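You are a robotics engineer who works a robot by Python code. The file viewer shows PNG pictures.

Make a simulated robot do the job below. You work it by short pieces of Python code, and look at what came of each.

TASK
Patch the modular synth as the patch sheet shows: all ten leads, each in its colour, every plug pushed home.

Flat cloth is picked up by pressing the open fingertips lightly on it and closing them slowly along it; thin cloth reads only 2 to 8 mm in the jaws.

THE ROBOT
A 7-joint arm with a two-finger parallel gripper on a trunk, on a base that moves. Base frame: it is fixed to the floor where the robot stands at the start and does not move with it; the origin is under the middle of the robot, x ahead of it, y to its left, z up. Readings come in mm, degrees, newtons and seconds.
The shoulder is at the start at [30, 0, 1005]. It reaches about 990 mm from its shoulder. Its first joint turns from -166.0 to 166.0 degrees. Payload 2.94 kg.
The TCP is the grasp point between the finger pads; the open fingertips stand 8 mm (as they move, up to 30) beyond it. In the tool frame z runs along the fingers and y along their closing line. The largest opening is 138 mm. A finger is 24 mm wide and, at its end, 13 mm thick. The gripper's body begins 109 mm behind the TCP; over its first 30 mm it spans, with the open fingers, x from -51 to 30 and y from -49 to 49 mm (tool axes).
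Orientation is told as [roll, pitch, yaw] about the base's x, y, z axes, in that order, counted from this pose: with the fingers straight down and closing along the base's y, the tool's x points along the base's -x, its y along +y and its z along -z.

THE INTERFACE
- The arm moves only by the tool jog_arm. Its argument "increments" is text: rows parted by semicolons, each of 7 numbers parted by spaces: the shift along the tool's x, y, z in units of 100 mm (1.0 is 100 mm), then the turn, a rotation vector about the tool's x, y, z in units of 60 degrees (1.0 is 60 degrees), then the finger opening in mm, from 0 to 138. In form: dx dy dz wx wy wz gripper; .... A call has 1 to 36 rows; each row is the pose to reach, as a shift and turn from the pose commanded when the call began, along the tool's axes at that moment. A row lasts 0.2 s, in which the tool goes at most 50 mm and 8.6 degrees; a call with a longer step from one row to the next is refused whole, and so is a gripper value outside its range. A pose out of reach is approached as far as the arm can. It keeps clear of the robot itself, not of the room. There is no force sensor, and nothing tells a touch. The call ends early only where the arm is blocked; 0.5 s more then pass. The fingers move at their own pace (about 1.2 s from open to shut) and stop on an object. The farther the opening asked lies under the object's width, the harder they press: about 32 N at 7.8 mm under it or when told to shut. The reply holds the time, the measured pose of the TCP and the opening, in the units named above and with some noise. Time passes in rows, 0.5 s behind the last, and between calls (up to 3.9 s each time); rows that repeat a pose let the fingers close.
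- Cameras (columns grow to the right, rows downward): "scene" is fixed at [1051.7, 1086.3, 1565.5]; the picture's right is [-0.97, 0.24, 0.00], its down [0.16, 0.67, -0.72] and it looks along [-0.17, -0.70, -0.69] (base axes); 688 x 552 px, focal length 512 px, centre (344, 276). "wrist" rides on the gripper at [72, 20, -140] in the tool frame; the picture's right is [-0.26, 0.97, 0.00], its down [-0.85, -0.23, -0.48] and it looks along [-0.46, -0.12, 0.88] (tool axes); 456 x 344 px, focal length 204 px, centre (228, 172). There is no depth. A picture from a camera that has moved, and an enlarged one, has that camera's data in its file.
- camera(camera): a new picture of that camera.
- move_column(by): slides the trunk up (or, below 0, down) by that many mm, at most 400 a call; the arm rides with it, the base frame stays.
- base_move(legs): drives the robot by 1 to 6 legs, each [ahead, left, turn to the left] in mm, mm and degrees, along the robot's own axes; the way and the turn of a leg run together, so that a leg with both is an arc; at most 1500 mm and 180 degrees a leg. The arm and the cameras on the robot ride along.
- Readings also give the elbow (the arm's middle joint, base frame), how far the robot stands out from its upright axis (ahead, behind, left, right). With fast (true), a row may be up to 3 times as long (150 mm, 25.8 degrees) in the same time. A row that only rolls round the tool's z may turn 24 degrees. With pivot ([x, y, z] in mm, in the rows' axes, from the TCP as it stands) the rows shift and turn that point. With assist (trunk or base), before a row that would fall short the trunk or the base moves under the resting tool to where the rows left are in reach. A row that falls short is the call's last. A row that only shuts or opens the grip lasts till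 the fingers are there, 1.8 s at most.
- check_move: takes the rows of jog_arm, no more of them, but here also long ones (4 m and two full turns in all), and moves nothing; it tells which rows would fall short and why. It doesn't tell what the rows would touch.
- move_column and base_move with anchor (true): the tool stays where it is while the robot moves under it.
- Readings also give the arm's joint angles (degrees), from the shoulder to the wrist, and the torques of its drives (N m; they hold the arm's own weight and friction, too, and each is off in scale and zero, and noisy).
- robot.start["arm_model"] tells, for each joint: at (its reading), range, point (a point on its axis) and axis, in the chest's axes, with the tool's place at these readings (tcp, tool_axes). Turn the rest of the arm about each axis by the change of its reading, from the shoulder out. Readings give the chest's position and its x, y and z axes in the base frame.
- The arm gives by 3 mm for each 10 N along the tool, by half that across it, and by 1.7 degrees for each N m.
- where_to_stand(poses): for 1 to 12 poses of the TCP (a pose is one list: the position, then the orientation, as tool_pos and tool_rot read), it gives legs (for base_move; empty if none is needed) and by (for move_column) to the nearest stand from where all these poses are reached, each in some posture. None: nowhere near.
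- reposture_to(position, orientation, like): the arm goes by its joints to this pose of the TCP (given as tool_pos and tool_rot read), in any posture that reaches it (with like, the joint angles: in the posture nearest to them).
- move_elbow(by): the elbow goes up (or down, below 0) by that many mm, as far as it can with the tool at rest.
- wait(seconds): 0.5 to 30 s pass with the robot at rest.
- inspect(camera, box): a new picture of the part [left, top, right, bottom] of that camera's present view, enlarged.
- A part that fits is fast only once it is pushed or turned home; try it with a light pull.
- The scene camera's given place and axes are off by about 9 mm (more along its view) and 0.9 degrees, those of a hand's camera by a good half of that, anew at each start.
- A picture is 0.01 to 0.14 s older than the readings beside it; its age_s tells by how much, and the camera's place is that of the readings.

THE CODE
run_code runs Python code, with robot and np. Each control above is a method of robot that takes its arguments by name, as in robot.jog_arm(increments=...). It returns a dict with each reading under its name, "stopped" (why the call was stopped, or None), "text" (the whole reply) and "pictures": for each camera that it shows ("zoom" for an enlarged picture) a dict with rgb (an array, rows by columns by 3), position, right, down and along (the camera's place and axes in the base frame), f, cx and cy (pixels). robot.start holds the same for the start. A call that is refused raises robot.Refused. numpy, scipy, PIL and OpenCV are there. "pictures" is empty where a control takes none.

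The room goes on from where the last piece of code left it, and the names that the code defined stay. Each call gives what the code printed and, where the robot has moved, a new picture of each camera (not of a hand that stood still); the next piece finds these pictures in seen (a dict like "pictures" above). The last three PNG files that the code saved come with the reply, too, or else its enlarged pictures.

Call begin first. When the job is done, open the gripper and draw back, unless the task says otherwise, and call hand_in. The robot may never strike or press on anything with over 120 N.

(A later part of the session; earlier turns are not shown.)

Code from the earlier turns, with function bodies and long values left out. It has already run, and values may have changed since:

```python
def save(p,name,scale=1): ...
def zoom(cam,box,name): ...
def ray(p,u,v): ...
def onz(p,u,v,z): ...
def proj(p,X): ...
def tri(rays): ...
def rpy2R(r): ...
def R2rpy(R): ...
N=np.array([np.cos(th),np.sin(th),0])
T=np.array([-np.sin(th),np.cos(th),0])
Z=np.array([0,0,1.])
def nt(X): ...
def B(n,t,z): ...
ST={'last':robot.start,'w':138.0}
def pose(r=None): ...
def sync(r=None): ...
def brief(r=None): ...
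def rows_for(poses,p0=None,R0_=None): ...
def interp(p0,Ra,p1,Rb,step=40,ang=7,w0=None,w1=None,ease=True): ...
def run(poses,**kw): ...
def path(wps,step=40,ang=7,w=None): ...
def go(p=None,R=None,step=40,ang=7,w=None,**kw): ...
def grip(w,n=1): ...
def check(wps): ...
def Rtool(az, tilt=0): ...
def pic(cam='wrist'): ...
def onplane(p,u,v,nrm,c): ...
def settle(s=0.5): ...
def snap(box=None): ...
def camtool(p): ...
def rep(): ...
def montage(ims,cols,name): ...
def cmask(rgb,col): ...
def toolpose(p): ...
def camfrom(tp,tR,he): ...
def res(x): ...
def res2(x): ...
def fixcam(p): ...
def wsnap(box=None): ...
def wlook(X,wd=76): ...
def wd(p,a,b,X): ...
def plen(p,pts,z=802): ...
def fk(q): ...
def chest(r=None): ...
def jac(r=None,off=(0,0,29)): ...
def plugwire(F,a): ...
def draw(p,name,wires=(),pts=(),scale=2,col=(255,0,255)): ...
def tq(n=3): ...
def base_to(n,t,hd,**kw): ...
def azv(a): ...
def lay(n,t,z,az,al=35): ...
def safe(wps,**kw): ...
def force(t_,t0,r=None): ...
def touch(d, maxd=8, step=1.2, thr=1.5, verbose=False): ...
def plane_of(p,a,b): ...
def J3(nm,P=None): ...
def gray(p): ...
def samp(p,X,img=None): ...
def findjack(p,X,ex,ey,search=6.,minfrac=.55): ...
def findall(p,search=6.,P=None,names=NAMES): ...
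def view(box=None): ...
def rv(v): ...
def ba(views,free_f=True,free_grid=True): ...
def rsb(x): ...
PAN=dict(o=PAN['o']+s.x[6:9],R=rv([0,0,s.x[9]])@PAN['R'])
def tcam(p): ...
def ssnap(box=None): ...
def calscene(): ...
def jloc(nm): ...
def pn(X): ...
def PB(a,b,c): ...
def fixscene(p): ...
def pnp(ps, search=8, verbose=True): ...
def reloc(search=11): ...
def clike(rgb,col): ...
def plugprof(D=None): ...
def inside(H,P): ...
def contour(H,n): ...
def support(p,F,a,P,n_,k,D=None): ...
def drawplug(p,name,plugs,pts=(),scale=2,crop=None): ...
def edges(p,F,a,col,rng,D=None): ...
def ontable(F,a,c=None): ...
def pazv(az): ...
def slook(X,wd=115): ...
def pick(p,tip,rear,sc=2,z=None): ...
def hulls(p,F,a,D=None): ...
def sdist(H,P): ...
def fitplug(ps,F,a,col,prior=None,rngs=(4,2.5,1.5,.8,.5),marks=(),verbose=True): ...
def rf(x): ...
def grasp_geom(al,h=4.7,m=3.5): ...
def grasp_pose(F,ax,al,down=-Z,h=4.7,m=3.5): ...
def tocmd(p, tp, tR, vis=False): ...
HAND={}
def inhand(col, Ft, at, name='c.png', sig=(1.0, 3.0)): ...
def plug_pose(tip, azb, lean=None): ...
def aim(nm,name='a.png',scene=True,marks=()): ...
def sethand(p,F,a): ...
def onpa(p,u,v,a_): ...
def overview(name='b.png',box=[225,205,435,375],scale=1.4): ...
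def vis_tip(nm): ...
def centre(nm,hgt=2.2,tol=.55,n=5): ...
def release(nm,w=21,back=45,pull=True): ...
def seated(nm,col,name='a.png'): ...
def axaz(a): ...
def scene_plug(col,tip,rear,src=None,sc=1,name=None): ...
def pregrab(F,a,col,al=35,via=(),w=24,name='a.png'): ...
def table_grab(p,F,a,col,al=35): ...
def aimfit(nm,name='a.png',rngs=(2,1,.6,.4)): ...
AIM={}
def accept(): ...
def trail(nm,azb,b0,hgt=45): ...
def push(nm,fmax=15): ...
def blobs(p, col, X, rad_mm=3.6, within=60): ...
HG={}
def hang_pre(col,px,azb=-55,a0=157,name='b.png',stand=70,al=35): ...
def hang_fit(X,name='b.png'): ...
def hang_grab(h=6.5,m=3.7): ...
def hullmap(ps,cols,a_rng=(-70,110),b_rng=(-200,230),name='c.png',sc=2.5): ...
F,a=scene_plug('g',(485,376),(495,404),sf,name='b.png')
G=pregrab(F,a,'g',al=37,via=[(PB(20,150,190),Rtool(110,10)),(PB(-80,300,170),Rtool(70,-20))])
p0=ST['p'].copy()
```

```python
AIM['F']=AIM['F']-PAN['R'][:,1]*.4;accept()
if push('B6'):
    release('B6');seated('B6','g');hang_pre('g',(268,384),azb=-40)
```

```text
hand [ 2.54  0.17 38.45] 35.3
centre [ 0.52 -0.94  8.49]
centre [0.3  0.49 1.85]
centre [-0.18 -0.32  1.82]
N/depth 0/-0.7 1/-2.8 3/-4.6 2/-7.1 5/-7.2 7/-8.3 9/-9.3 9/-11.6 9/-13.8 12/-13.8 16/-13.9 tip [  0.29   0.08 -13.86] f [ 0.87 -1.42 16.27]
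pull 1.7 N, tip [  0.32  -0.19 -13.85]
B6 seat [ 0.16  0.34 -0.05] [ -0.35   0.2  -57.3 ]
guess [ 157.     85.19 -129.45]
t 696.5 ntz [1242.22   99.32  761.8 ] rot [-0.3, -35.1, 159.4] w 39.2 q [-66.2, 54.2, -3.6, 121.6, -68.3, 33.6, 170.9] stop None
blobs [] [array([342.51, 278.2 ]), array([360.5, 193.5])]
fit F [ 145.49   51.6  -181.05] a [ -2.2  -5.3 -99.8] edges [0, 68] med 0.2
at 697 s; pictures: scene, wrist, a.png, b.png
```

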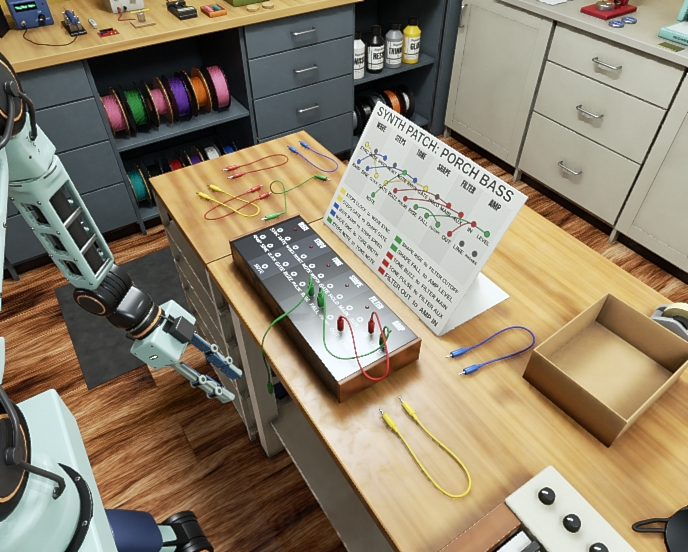

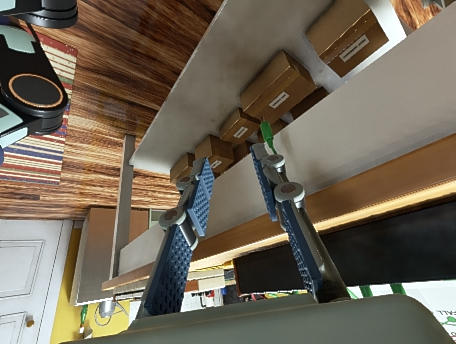

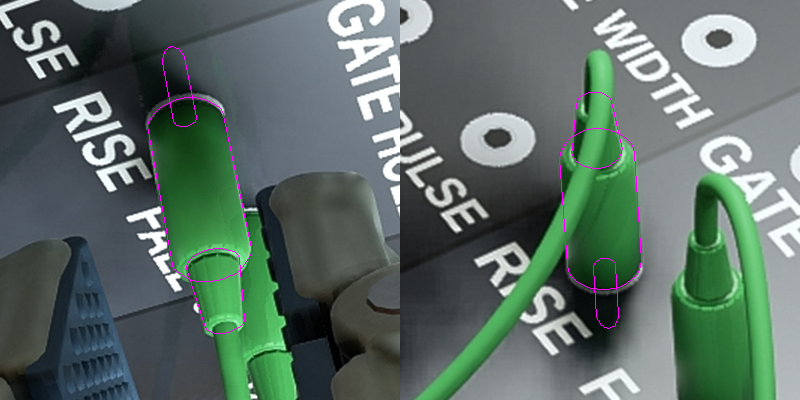

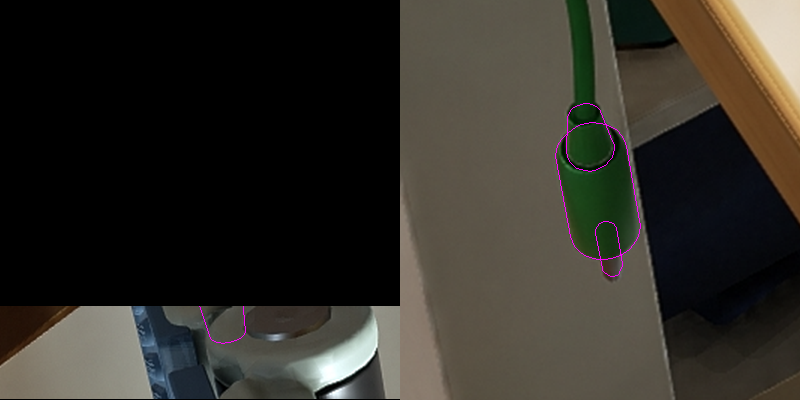

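```python
def hang_move(X,name='b.png',stand=70):
    azb=HG['azb'];gp,gR=grasp_pose(X-Z*13,-Z,HG['al'],down=-pazv(azb),h=6);pre=gp+pazv(azb)*stand
    t_=check([(pre,gR),(gp,gR)])
    if 'every' not in t_: raise RuntimeError(t_)
    go(pre,gR,step=20);settle(1);brief();hang_fit(X,name)
X,e=tri([ray(wsnap(),266,131),ray(ssnap(),269.5,387)]);print(pn(X),e)
hang_move(X)
```

```text
[ 143.56   40.37 -181.96] [1.4, 1.4]
t 699.2 ntz [1226.2    55.35  693.7 ] rot [-0.3, -35.2, 159.3] w 39.2 q [-76.4, 67.5, -13.8, 107.1, -48.4, 27.3, 156.8] stop None
tri [ 142.29   43.11 -180.69] [0.7, 0.7]
fit F [ 142.39   42.4  -194.9 ] a [   0.2    0.9 -100. ] edges [76, 70] med 0.43
at 699 s; pictures: scene, wrist, b.png
```

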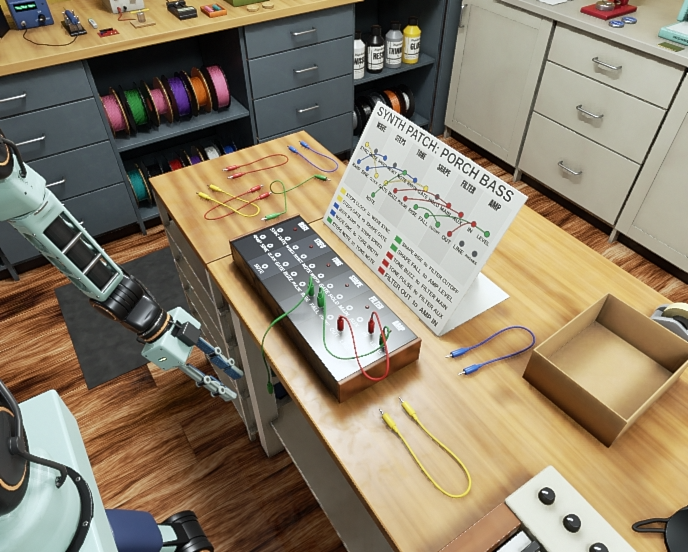

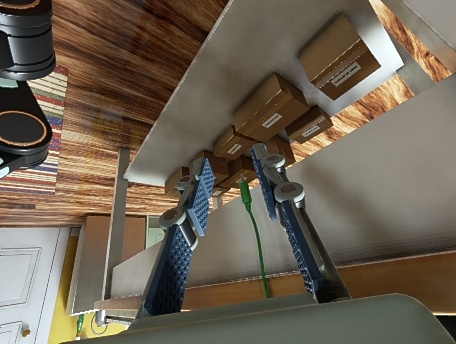

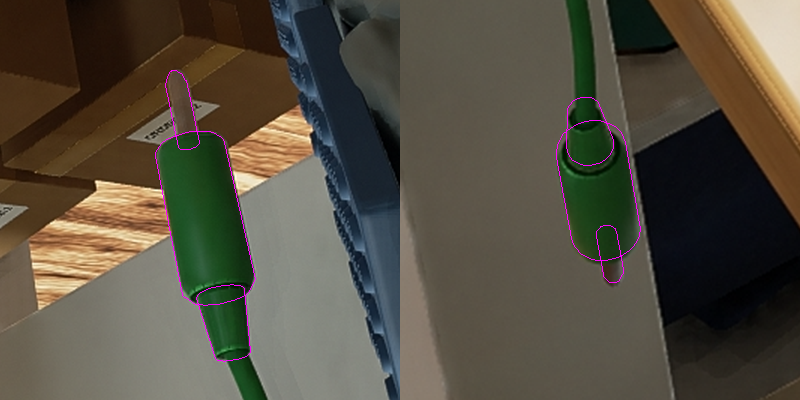

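```python
hang_grab()
safe([plug_pose(PB(190,45,-190),-40),plug_pose(PB(185,60,-10),-45),plug_pose(PB(130,120,60),-45),plug_pose(PB(60,115,80),-20),plug_pose(PB(0,88,72),0)],step=15,ang=4);settle();brief()
pf=wsnap();pnp([pf],3);pz=wsnap([130,20,350,186]);pnp([pz],3);po=overview(box=[250,235,420,375],scale=1);save(pz,'a.png',1.5)
```

```text
in tool [ 3.08  0.29 38.91] 35.1 want [ 3.94  0.45 36.08]
width 12.1
in hand F [ 2.03 -0.4  39.59] alpha 23.7 ay -0.4 nominal [ 3.94  0.45 36.08]
t 715.2 ntz [1031.2   159.43  981.  ] rot [0.5, -23.8, -161.0] w 12.1 q [-19.6, 22.1, 4.3, 116.0, -28.8, 22.2, 48.4] stop None
pnp n 17 shift [-0.74 -0.18 -0.13] turn [0.03 0.02 0.08] med res 0.47
pnp n 11 shift [-0.8  -0.13 -0.09] turn [ 0.01 -0.    0.11] med res 0.08
at 715 s; pictures: scene, wrist, b.png, a.png
```

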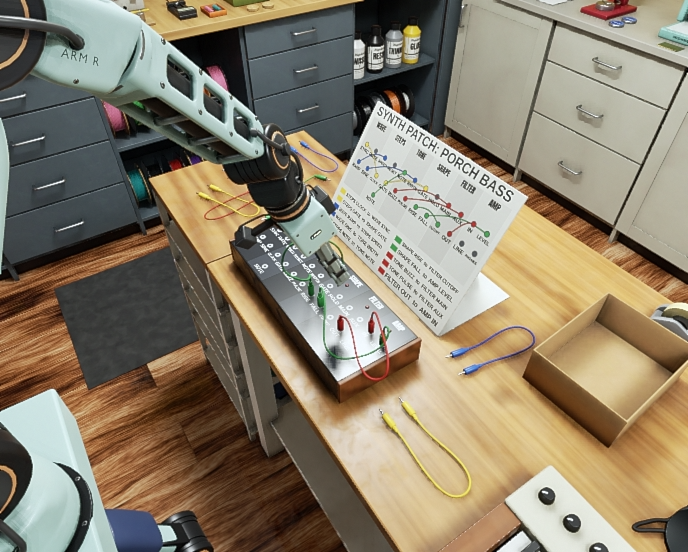

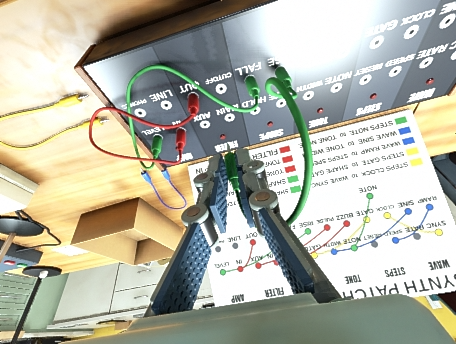

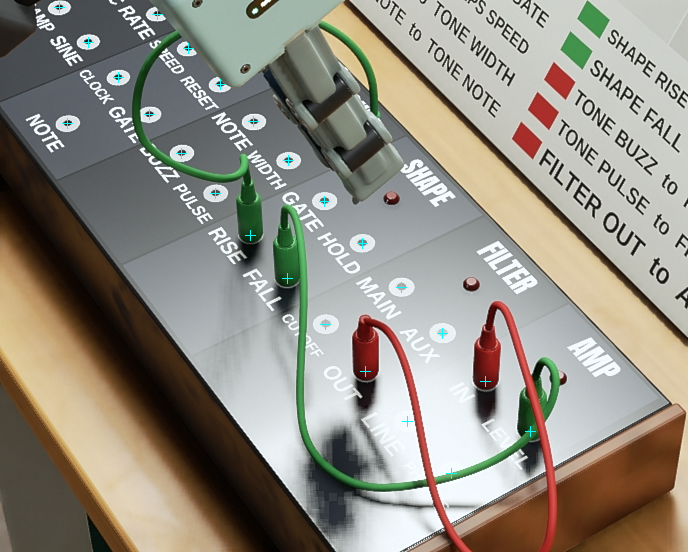

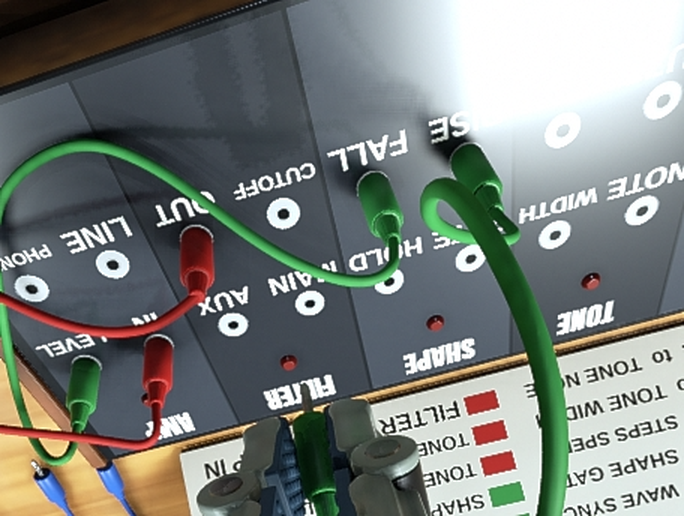

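```python
def hand2(name='a.png',rngs=(4,2.5,1.5,.8,.5),Fa=None):
    pf=wsnap();pz=wsnap([195,135,271,192]);o=pnp([pf,pz],3)
    if o is None: pz['vp'],pz['vR']=pz['ep'],pz['eR']
    Fh,ah=Fa or (HAND['F'],HAND['a']);F=pz['vp']+pz['vR']@Fh;a=pz['vR']@ah;ps=slook(F-8*a)
    def pr(F,a): G=pz['vR'].T@(F-18*a-pz['vp']);return np.array([(G[1]-.3)/.2,(pz['vR'].T@a)[1]/.015])
    F1,a1=fitplug([pz,ps],F,a,HAND['col'],rngs=rngs,prior=pr)
    montage([drawplug(pz,None,[(F1,a1)],scale=1.5),drawplug(ps,None,[(F1,a1)],scale=2.5,crop=(F1-10*a1,516,516))],2,name)
    AIM.update(pz=pz,ps=ps,F=F1,a=a1);ah=pz['vR'].T@a1;print('two views: F',pz['vR'].T@(F1-pz['vp']),'alpha',np.degrees(np.arctan2(ah[0],ah[2])))
safe([plug_pose(PB(40,100,90),-30),plug_pose(PB(50,100,90),-60)],step=15,ang=4);settle(1);hand2()
```

```text
pnp n 5 shift [ 0.52  0.65 -0.32] turn [-0.04 -0.01  0.05] med res 0.38
fit F [ 52.66  97.59 107.31] a [  9.  -16.6 -98.2] edges [33, 27] med 0.45
two views: F [ 4.41  0.26 35.56] alpha 34.321788188446
at 720 s; pictures: scene, wrist, a.png
```

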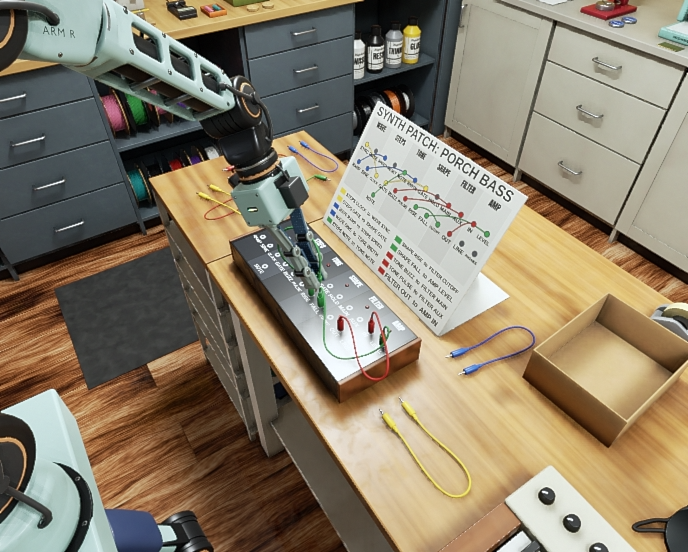

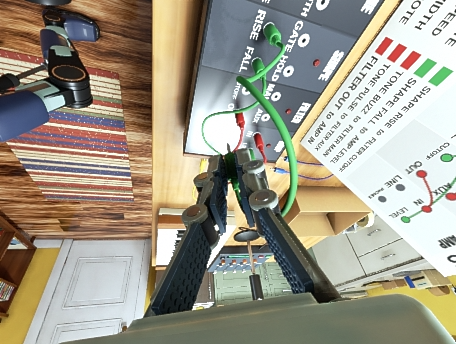

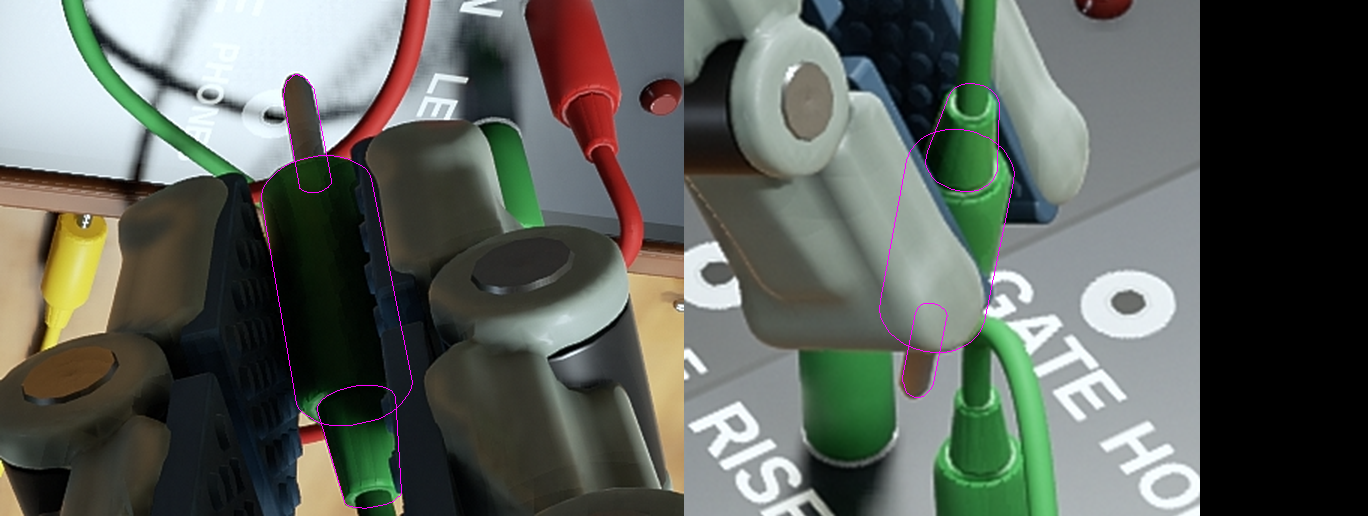

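```python
accept()
safe([plug_pose(PB(20,95,85),-25),plug_pose(PB(-5,86,72),0),plug_pose(PB(-5,85,14),0)],step=10,ang=4);settle();t0=tq(2)
z1=ssnap([270,250,400,354])
go(*plug_pose(J3('B8')+Z*9,0),step=5);settle(1);brief();print(force(tq(2),t0)@PAN['R'])
aimfit('B8',rngs=(.8,.5));z2=ssnap([270,250,400,354]);montage([z1,z2],2,'b.png')
```

```text
hand [ 4.41  0.26 35.56] 34.3
t 729.9 ntz [1053.09  155.96  913.2 ] rot [0.0, -34.4, -161.0] w 12.1 q [-74.7, 43.2, -54.4, 128.9, -59.4, -15.4, 100.5] stop None
[-0.69 -0.12  0.55]
pnp n 11 shift [ 0.36  0.33 -0.04] turn [-0.02 -0.03  0.17] med res 0.45
by hand model: tip [0.07 2.07 9.22] axis [ -0.04  -0.08 -57.3 ]
fit F [21.43 87.18 23.12] a [   0.3   -0.2 -100. ] edges [37, 15] med 0.21
tip [0.47 2.16 9.32]
at 731 s; pictures: scene, wrist, a.png, b.png
```

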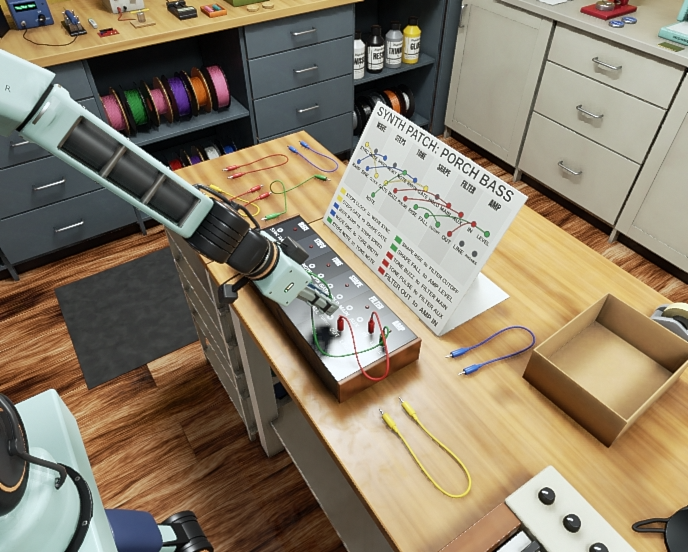

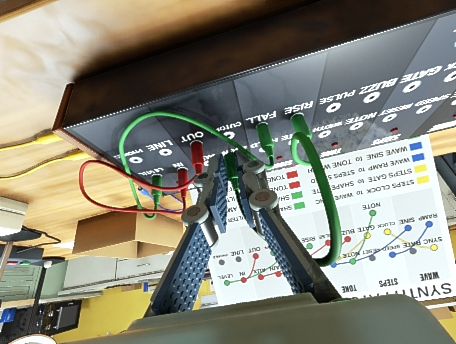

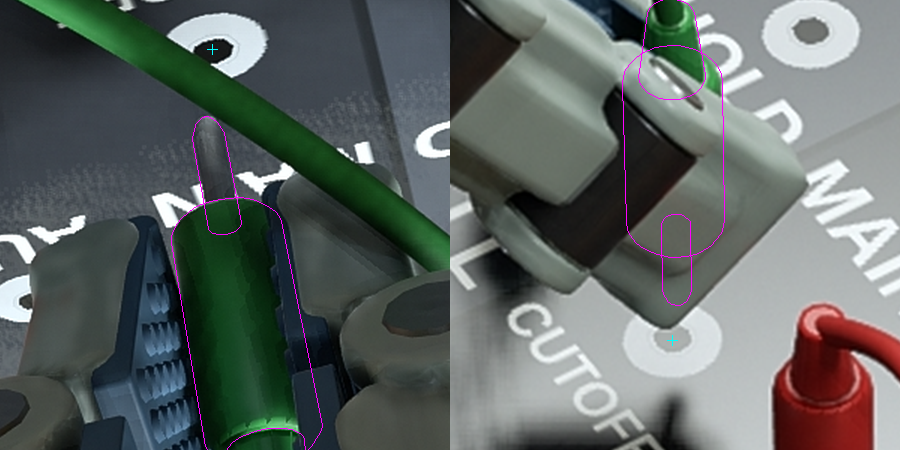

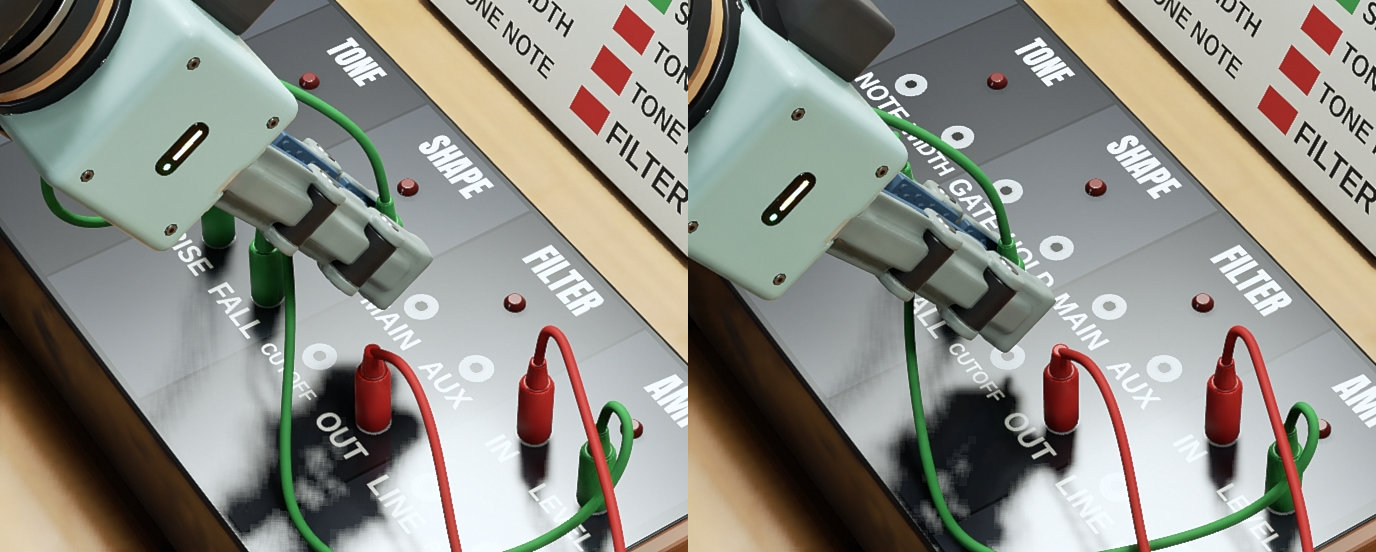

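```python
if push('B8'):
    release('B8',w=18,back=30)
    z1=wsnap([150,60,330,196])
    go(ST['p']+Z*70,step=10);settle();seated('B8','g');po=overview(box=[250,225,420,385],scale=1)
```

```text
centre [0.07 2.06 9.22]
centre [ 0.77 -0.3   1.92]
centre [-0.44 -0.31  2.1 ]
N/depth 0/-1.8 1/-3.8 3/-4.9 2/-7.6 4/-8.4 6/-9.3 8/-10.1 5/-13.5 8/-14.0 12/-14.0 17/-14.0 tip [ -0.39  -0.08 -13.99] f [ 1.53 -1.18 17.03]
pull 2.5 N, tip [ -0.25  -0.08 -13.99]
B8 seat [0.16 0.34 0.14] [  0.18   0.48 -57.3 ]
at 755 s; pictures: scene, wrist, a.png, b.png
```

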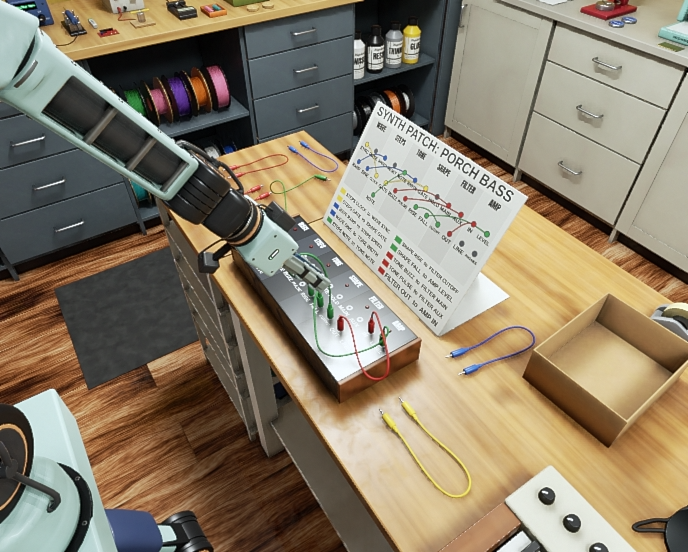

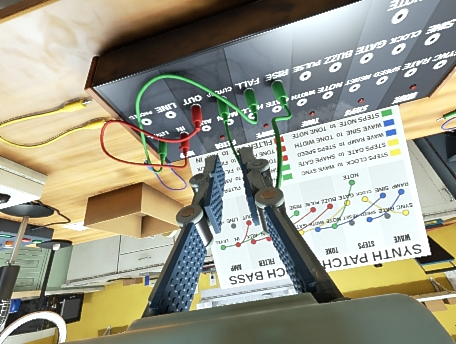

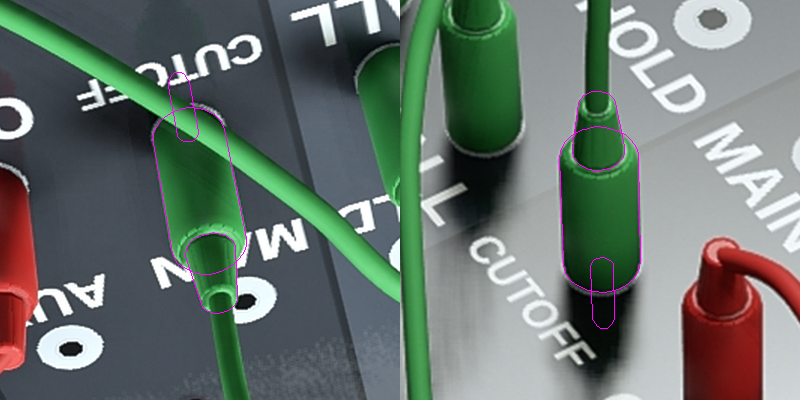

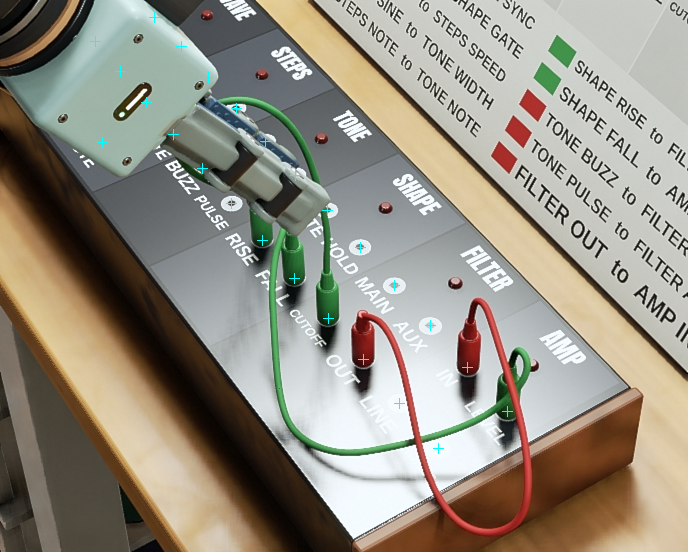

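```python
p0=ST['p'].copy()
safe([(p0+PAN['R']@[50,10,20],None),(PB(90,100,200),Rtool(170,15))],step=12);settle(1.5);brief()
pz=wsnap([100,20,380,231]);pnp([pz],3);save(pz,'a.png',1.5);po=overview(box=[250,205,430,385],scale=1)
```

```text
t 759.0 ntz [1105.83  169.62 1058.1 ] rot [-0.2, -15.1, -170.7] w 17.5 q [-40.0, 9.4, -15.5, 116.5, -9.2, 42.4, 41.1] stop None
pnp n 14 shift [ 0.88 -0.05 -0.09] turn [0.01 0.   0.03] med res 0.12
at 759 s; pictures: scene, wrist, a.png, b.png
```

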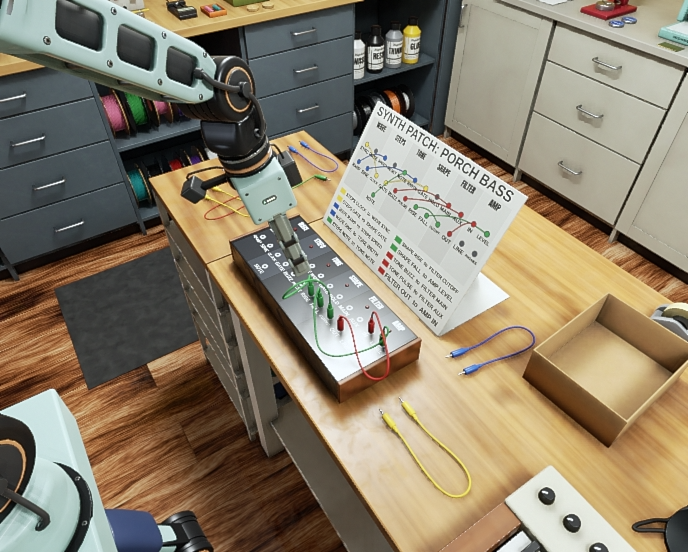

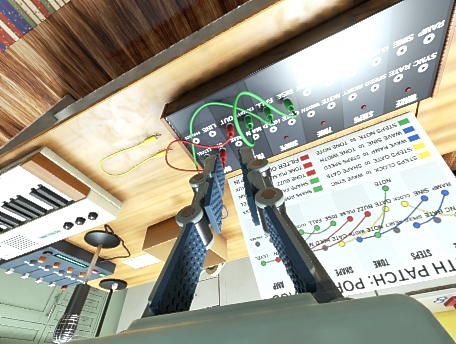

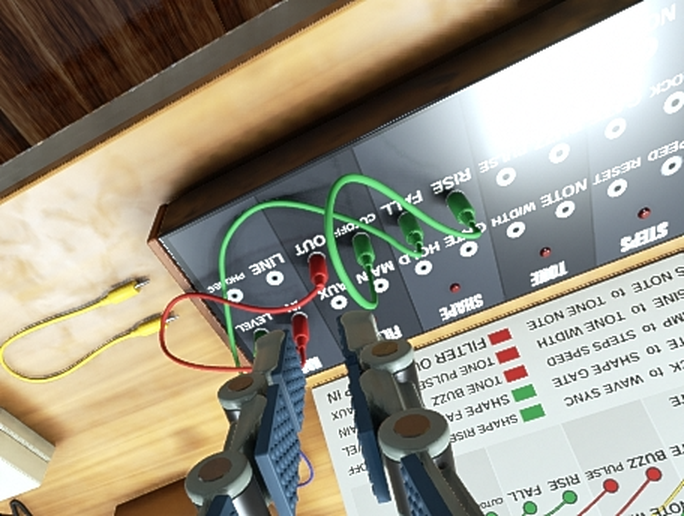

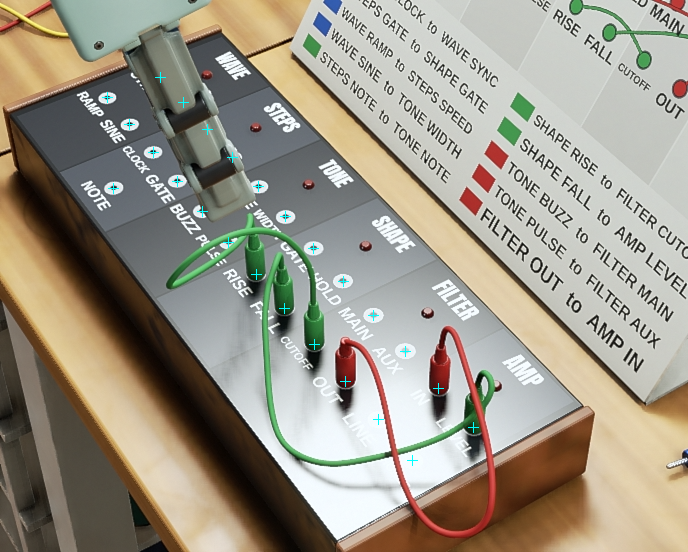

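```python
z1=ssnap([180,160,295,235]);save(z1,'a.png',1.5)
safe([(PB(110,200,230),Rtool(180,0))],w=100)
base_to(1530,-150,180)
safe([(PB(20,-130,170),Rtool(180,15))]);reloc();
safe([(PB(-40,-420,170),Rtool(200,0))]);settle(1);brief();pv=wsnap();save(pv,'b.png',2)
```

```text
base [1535.76 -147.92    0.  ] -180.1 None [486.0, 283.0, 283.0, 283.0] chest [1495.3, 367.8, 1147.4]
pnp n 17 shift [ 0.56  0.05 -0.05] turn [-0.03 -0.    0.08] med res 0.52
panel [1014.84   69.49  857.95] -0.442803473904589
t 770.8 ntz [ 971.47 -348.89 1029.5 ] rot [0.1, 0.1, -140.7] w 99.5 q [-28.6, 36.0, -12.7, 79.8, 8.2, 65.2, -4.9] stop None
at 771 s; pictures: scene, wrist, a.png, b.png
```

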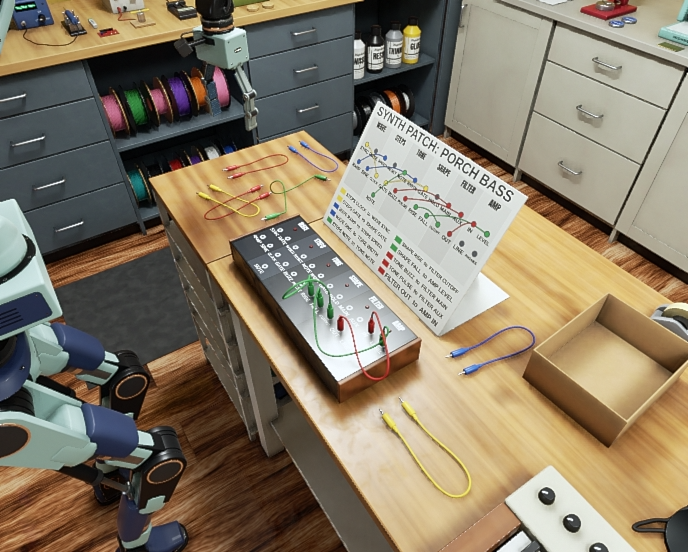

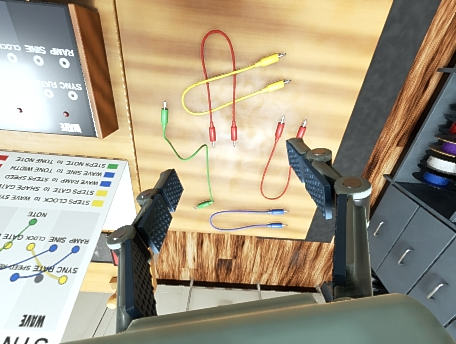

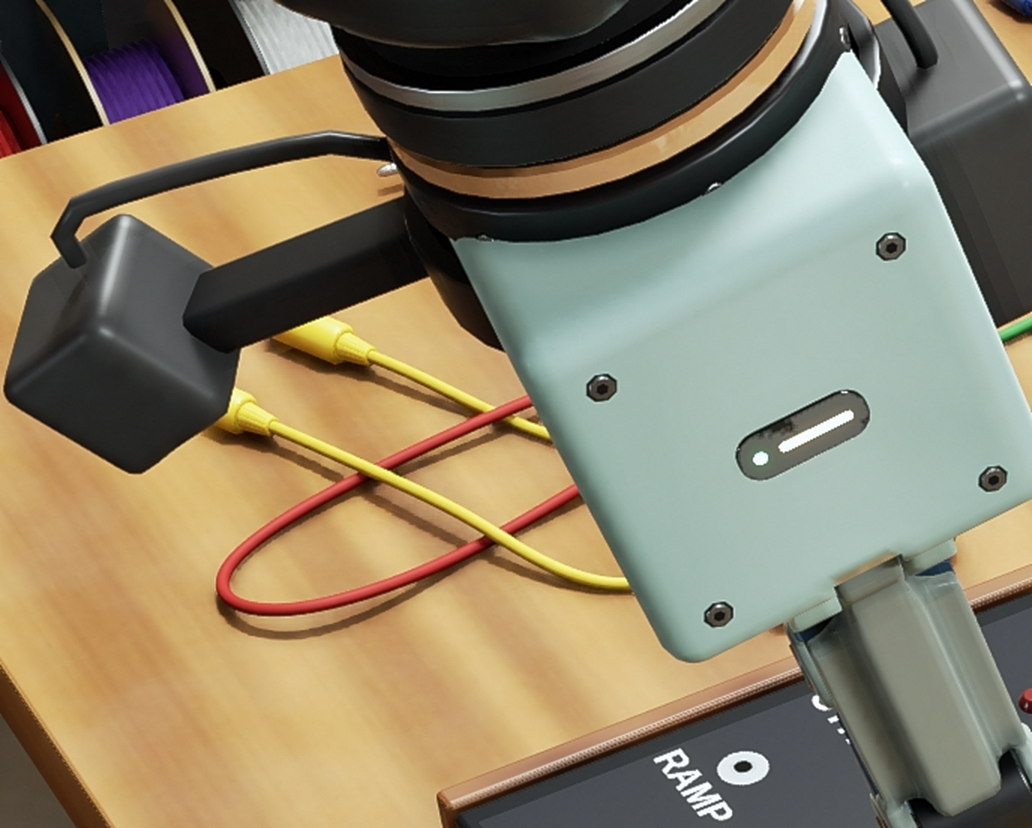

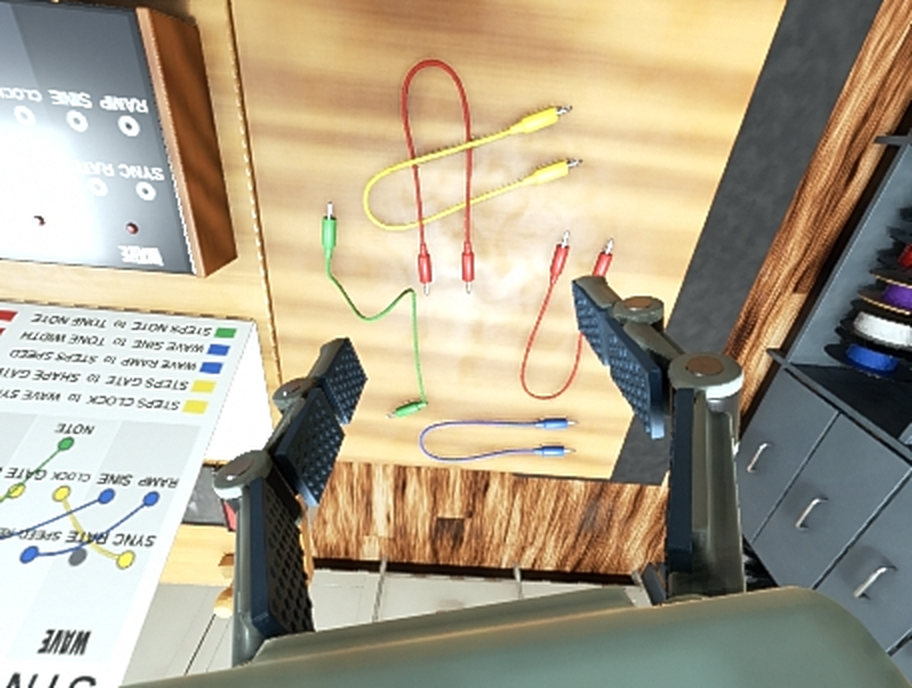

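```python
def hang_grab(h=6.5,m=3.7):
    col,azb,al=HG['col'],HG['azb'],HG['al'];F1,a1=HG['F'],HG['a']
    gp,gR=grasp_pose(F1,a1,al,down=-pazv(azb),h=h,m=m);cp,cR=tocmd(HG['pz'],gp,gR)
    safe([(cp+pazv(azb)*25,cR),(cp,cR)],step=8,w=26);settle(1)
    pz=wsnap([195,135,271,192]);ps_=slook(F1);F2,a2=fitplug([pz,ps_],F1,a1,col,rngs=(2.5,1.5,.8,.5),verbose=False,prior=lambda F,a:np.r_[(F-F1)/1.5,(a-a1)/.02])
    Ft=pz['eR'].T@(F2-pz['ep']);at=pz['eR'].T@a2;want=grasp_geom(al,h,m)[0];print('in tool',Ft,round(np.degrees(np.arctan2(at[0],at[2])),1),'want',want)
    if np.linalg.norm(Ft-want)>5: drawplug(pz,'c.png',[(F2,a2)]);raise RuntimeError('plug not where expected')
    if np.linalg.norm(Ft-want)>1.4: go(ST['p']+ST['R']@(Ft-want));Ft=want.copy()
    grip(16);grip(0);settle();print('width',ST['last']['width'])
    if not 10.5<ST['last']['width']<13: raise RuntimeError('odd width')
    Ft[1]=.35;at[1]=0;at/=np.linalg.norm(at);HAND.update(F=Ft,a=at,col=col)
def wrist_plug(col,tip,rear,src,sc=2,name=None):
    F,a=pick(src,tip,rear,sc);p=wlook(F-a*10,76);F,a=fitplug([p],F,a,col,prior=ontable);print('az',round(axaz(a),1),nt(F))
    if name: drawplug(p,name,[(F,a)],scale=1)
    return F,a
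F,a=wrist_plug('r',(469,294),(467,241),pv,name='b.png')
Ffr,afr=wrist_plug('r',(568,229),(553,285),pv,name='a.png')
gp,gR=grasp_pose(F,a,35)
via=[(PB(-20,-420,170),Rtool(270,0)),(gp+Z*150,Rtool(320,-30))]
print(check(via+[(gp+Z*90,gR),(gp,gR)]))
```

```text
fit F [ -85.93 -430.75  -51.45] a [-99.2 -12.8  -0. ] edges [77] med 0.09
az -173.1 [ 925.58 -360.58  806.51]
fit F [ -46.14 -512.22  -51.45] a [99.8 -6.8 -0. ] edges [73] med 0.37
az -4.4 [ 964.74 -442.36  806.51]
every row is in reach
at 771 s; pictures: scene, wrist, b.png, a.png
```

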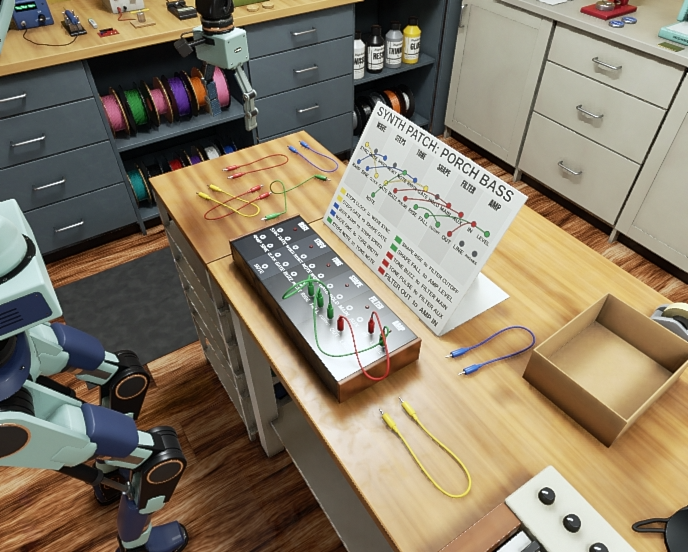

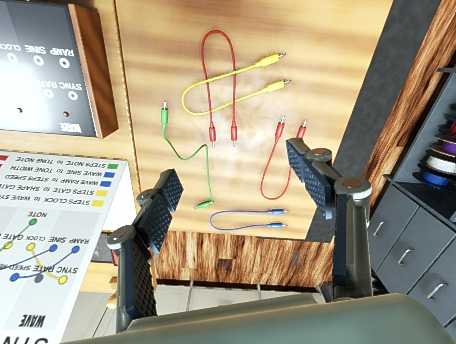

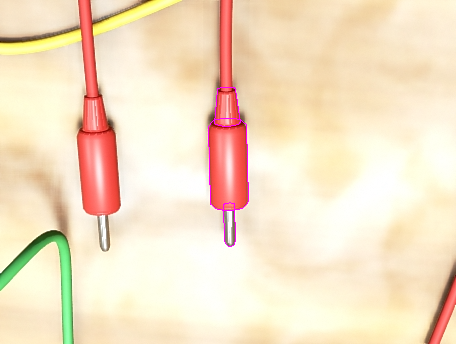

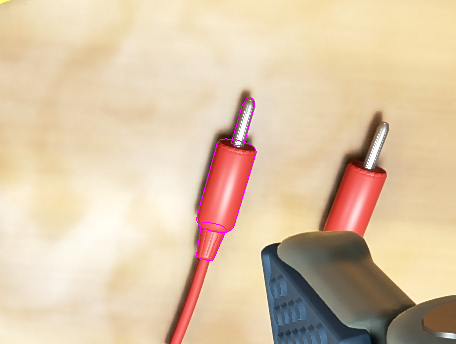

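```python
G=pregrab(F,a,'r',via=via)
```

```text
t 778.7 ntz [ 956.75 -357.28  863.  ] rot [-0.3, 54.8, 26.1] w 24.7 q [-38.7, 49.0, -10.9, 124.0, -158.6, 44.7, 6.2] stop None
fit F [ -84.05 -431.33  -51.45] a [-99.2 -12.9  -0. ] edges [75] med 0.22
at 779 s; pictures: scene, wrist, a.png
```

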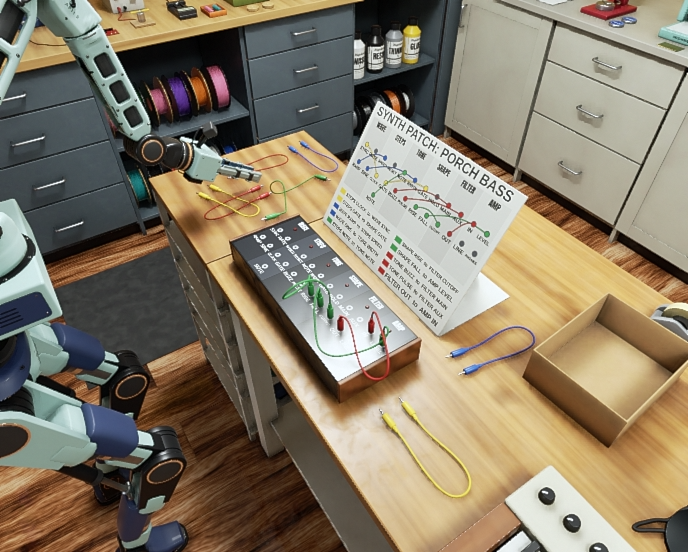

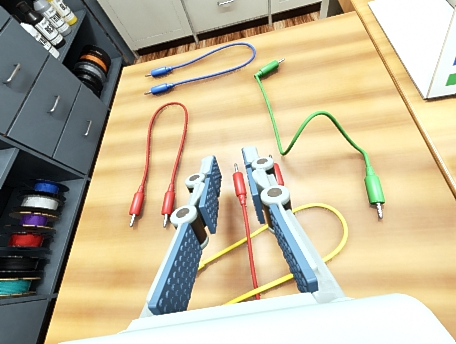

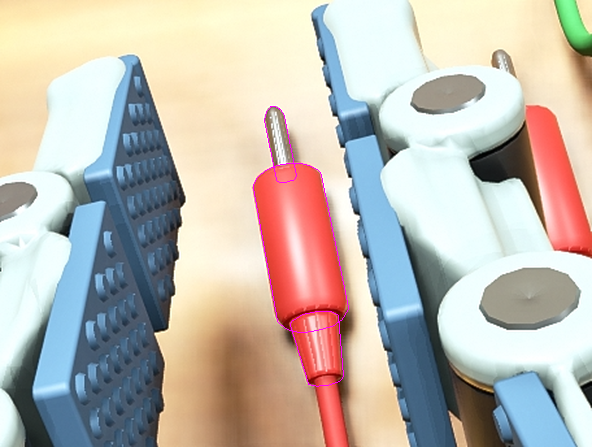

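```python
table_grab(*G,'r');p0=ST['p'].copy()
safe([(p0-N*70-T*10+Z*10,None)],step=8);z1=ssnap([180,140,330,240])
safe([(p0-N*150-T*15+Z*45,None)],step=8);settle();z2=ssnap([180,140,330,240]);montage([z1,z2],2,'a.png');brief()
```

```text
touch after 4.8 3.8
width 11.3
in hand F [ 0.78  0.34 39.1 ] alpha 32.3 ay 0.7 nominal [ 0.96  0.45 37.92]
t 793.7 ntz [ 808.69 -373.1   901.4 ] rot [0.2, 55.3, 26.5] w 11.3 q [-27.1, 52.2, -6.3, 97.6, -154.2, 25.1, -10.0] stop None
at 794 s; pictures: scene, wrist, a.png
```

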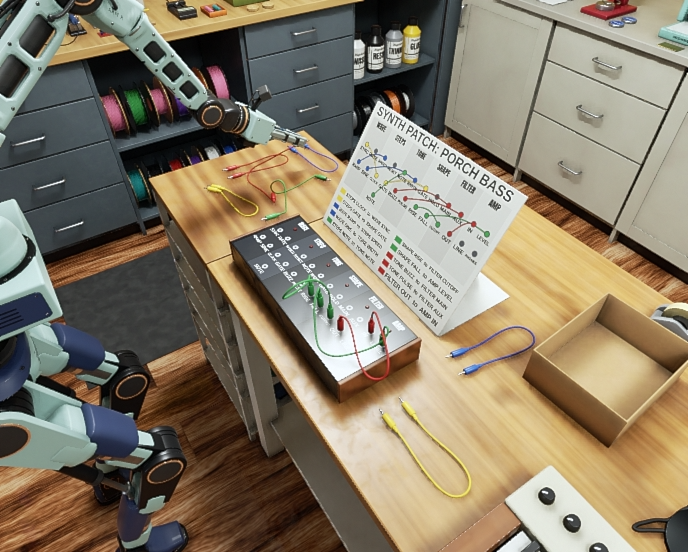

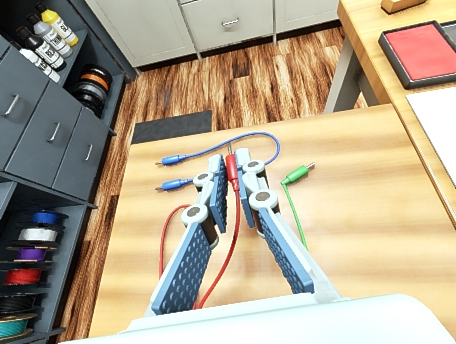

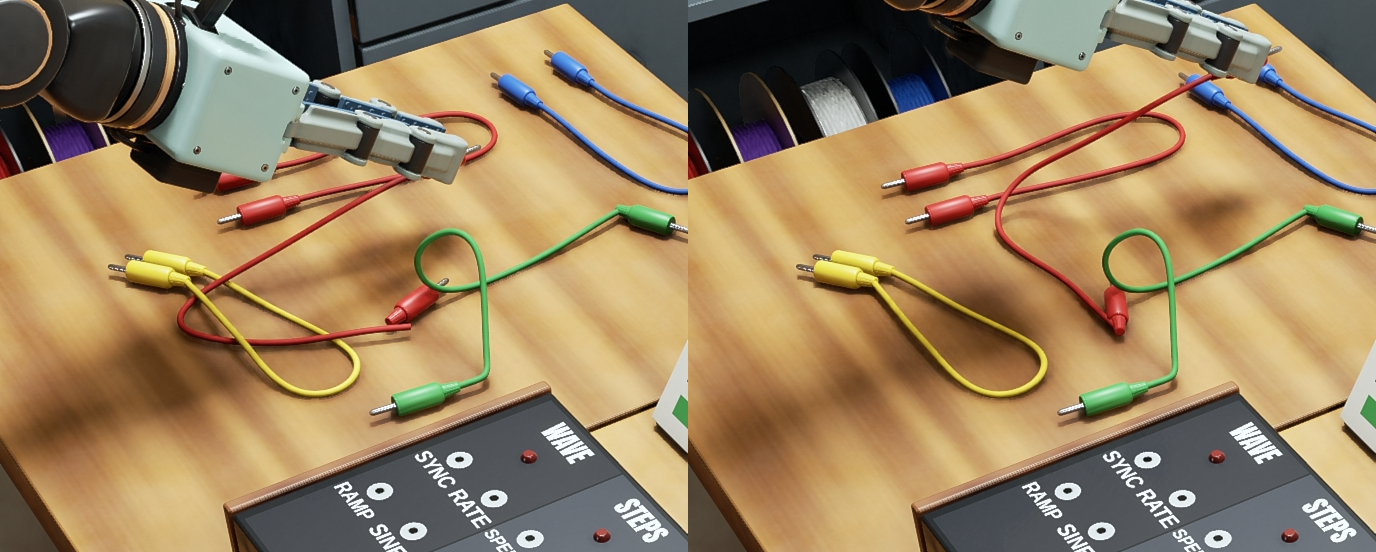

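```python
R_=ST['R'].copy()
safe([(B(830,-370,1020),None),(B(870,-350,1180),Rtool(350,-35))],step=15,ang=4);settle();z1=ssnap([160,20,380,240]);brief()
safe([(B(1000,-350,1210),Rtool(290,0)),(B(1060,-250,1210),Rtool(200,0)),(PB(70,-100,350),Rtool(110,0))],step=20,ang=6);settle();brief();save(z1,'a.png')
```

```text
t 799.5 ntz [ 868.84 -350.39 1181.2 ] rot [0.1, 35.2, 9.2] w 11.3 q [-68.2, 46.0, -77.0, 79.4, -139.3, -53.3, 6.7] stop None
t 811.8 ntz [1083.12  -59.55 1209.1 ] rot [-0.1, -0.1, 141.7] w 11.3 q [-39.3, 64.5, -119.1, 91.4, -119.2, -115.2, 172.4] stop None
at 812 s; pictures: scene, wrist, a.png
```

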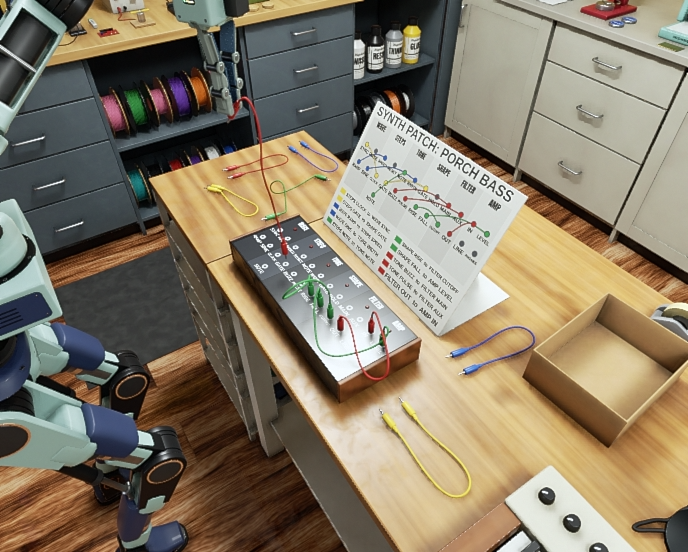

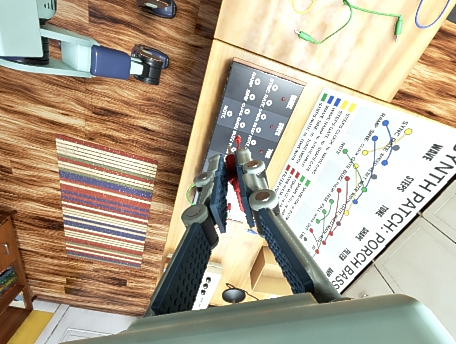

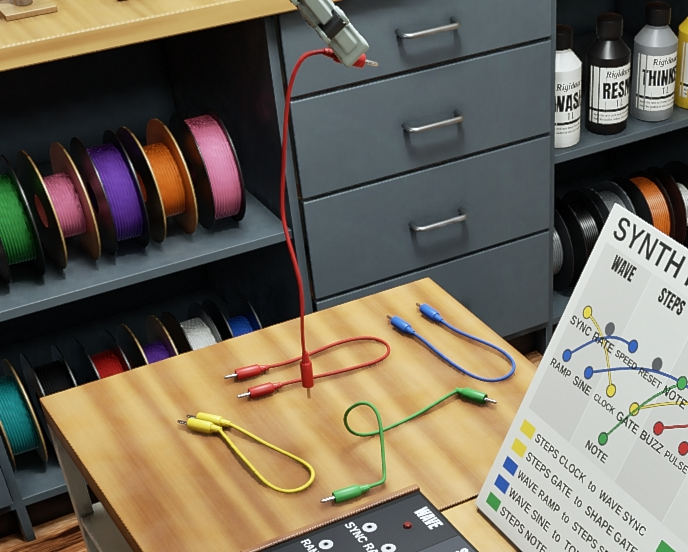

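```python
print(ST['last']['text'][-600:])
r=robot.jog_arm(increments='0 0 0 0 0 0 0');ST['last']=r;print(r['text'][-300:]);brief();print(nt(ST['p']),R2rpy(ST['R']))
```

```text
clock: 811.8
tool_pos: [1041.4, 303.6, 1209.1]
tool_rot: [-0.1, -0.1, 141.7]
width: 11.3
joint angles: [-39.3, 64.5, -119.1, 91.4, -119.2, -115.2, 172.4]
joint torques: [0.34, -14.38, -6.95, -3.09, -0.06, -0.04, 0.0]
elbow: [1279.6, 100.3, 1319.2]
trunk travel left (down, up): [-368.0, 86.0]
robot x, y, heading: [1497.7, 370.5, -160.7]
stands out: [506.0, 283.0, 283.0, 283.0]
chest position: [1495.8, 368.7, 1146.9]
chest axes: [[-0.9416, -0.3367, 0.0], [0.3367, -0.9416, 0.0], [0.0, 0.0, 1.0]]
 allow a turn about the tool's z of: [0.0, -360.0]
trunk travel left (down, up): [-368.0, 86.0]
robot x, y, heading: [1497.7, 370.5, -160.7]
stands out: [506.0, 283.0, 283.0, 283.0]
chest position: [1495.8, 368.7, 1146.9]
chest axes: [[-0.9416, -0.3367, 0.0], [0.3367, -0.9416, 0.0], [0.0, 0.0, 1.0]]
t 816.4 ntz [1083.12  -59.55 1209.1 ] rot [-0.1, -0.1, 141.7] w 11.3 q [-39.3, 64.5, -119.1, 91.4, -119.2, -115.2, 172.4] stop None
[1084.06  -31.05 1207.95] [  0.    0.  129.4]
at 817 s; pictures: scene, wrist
```

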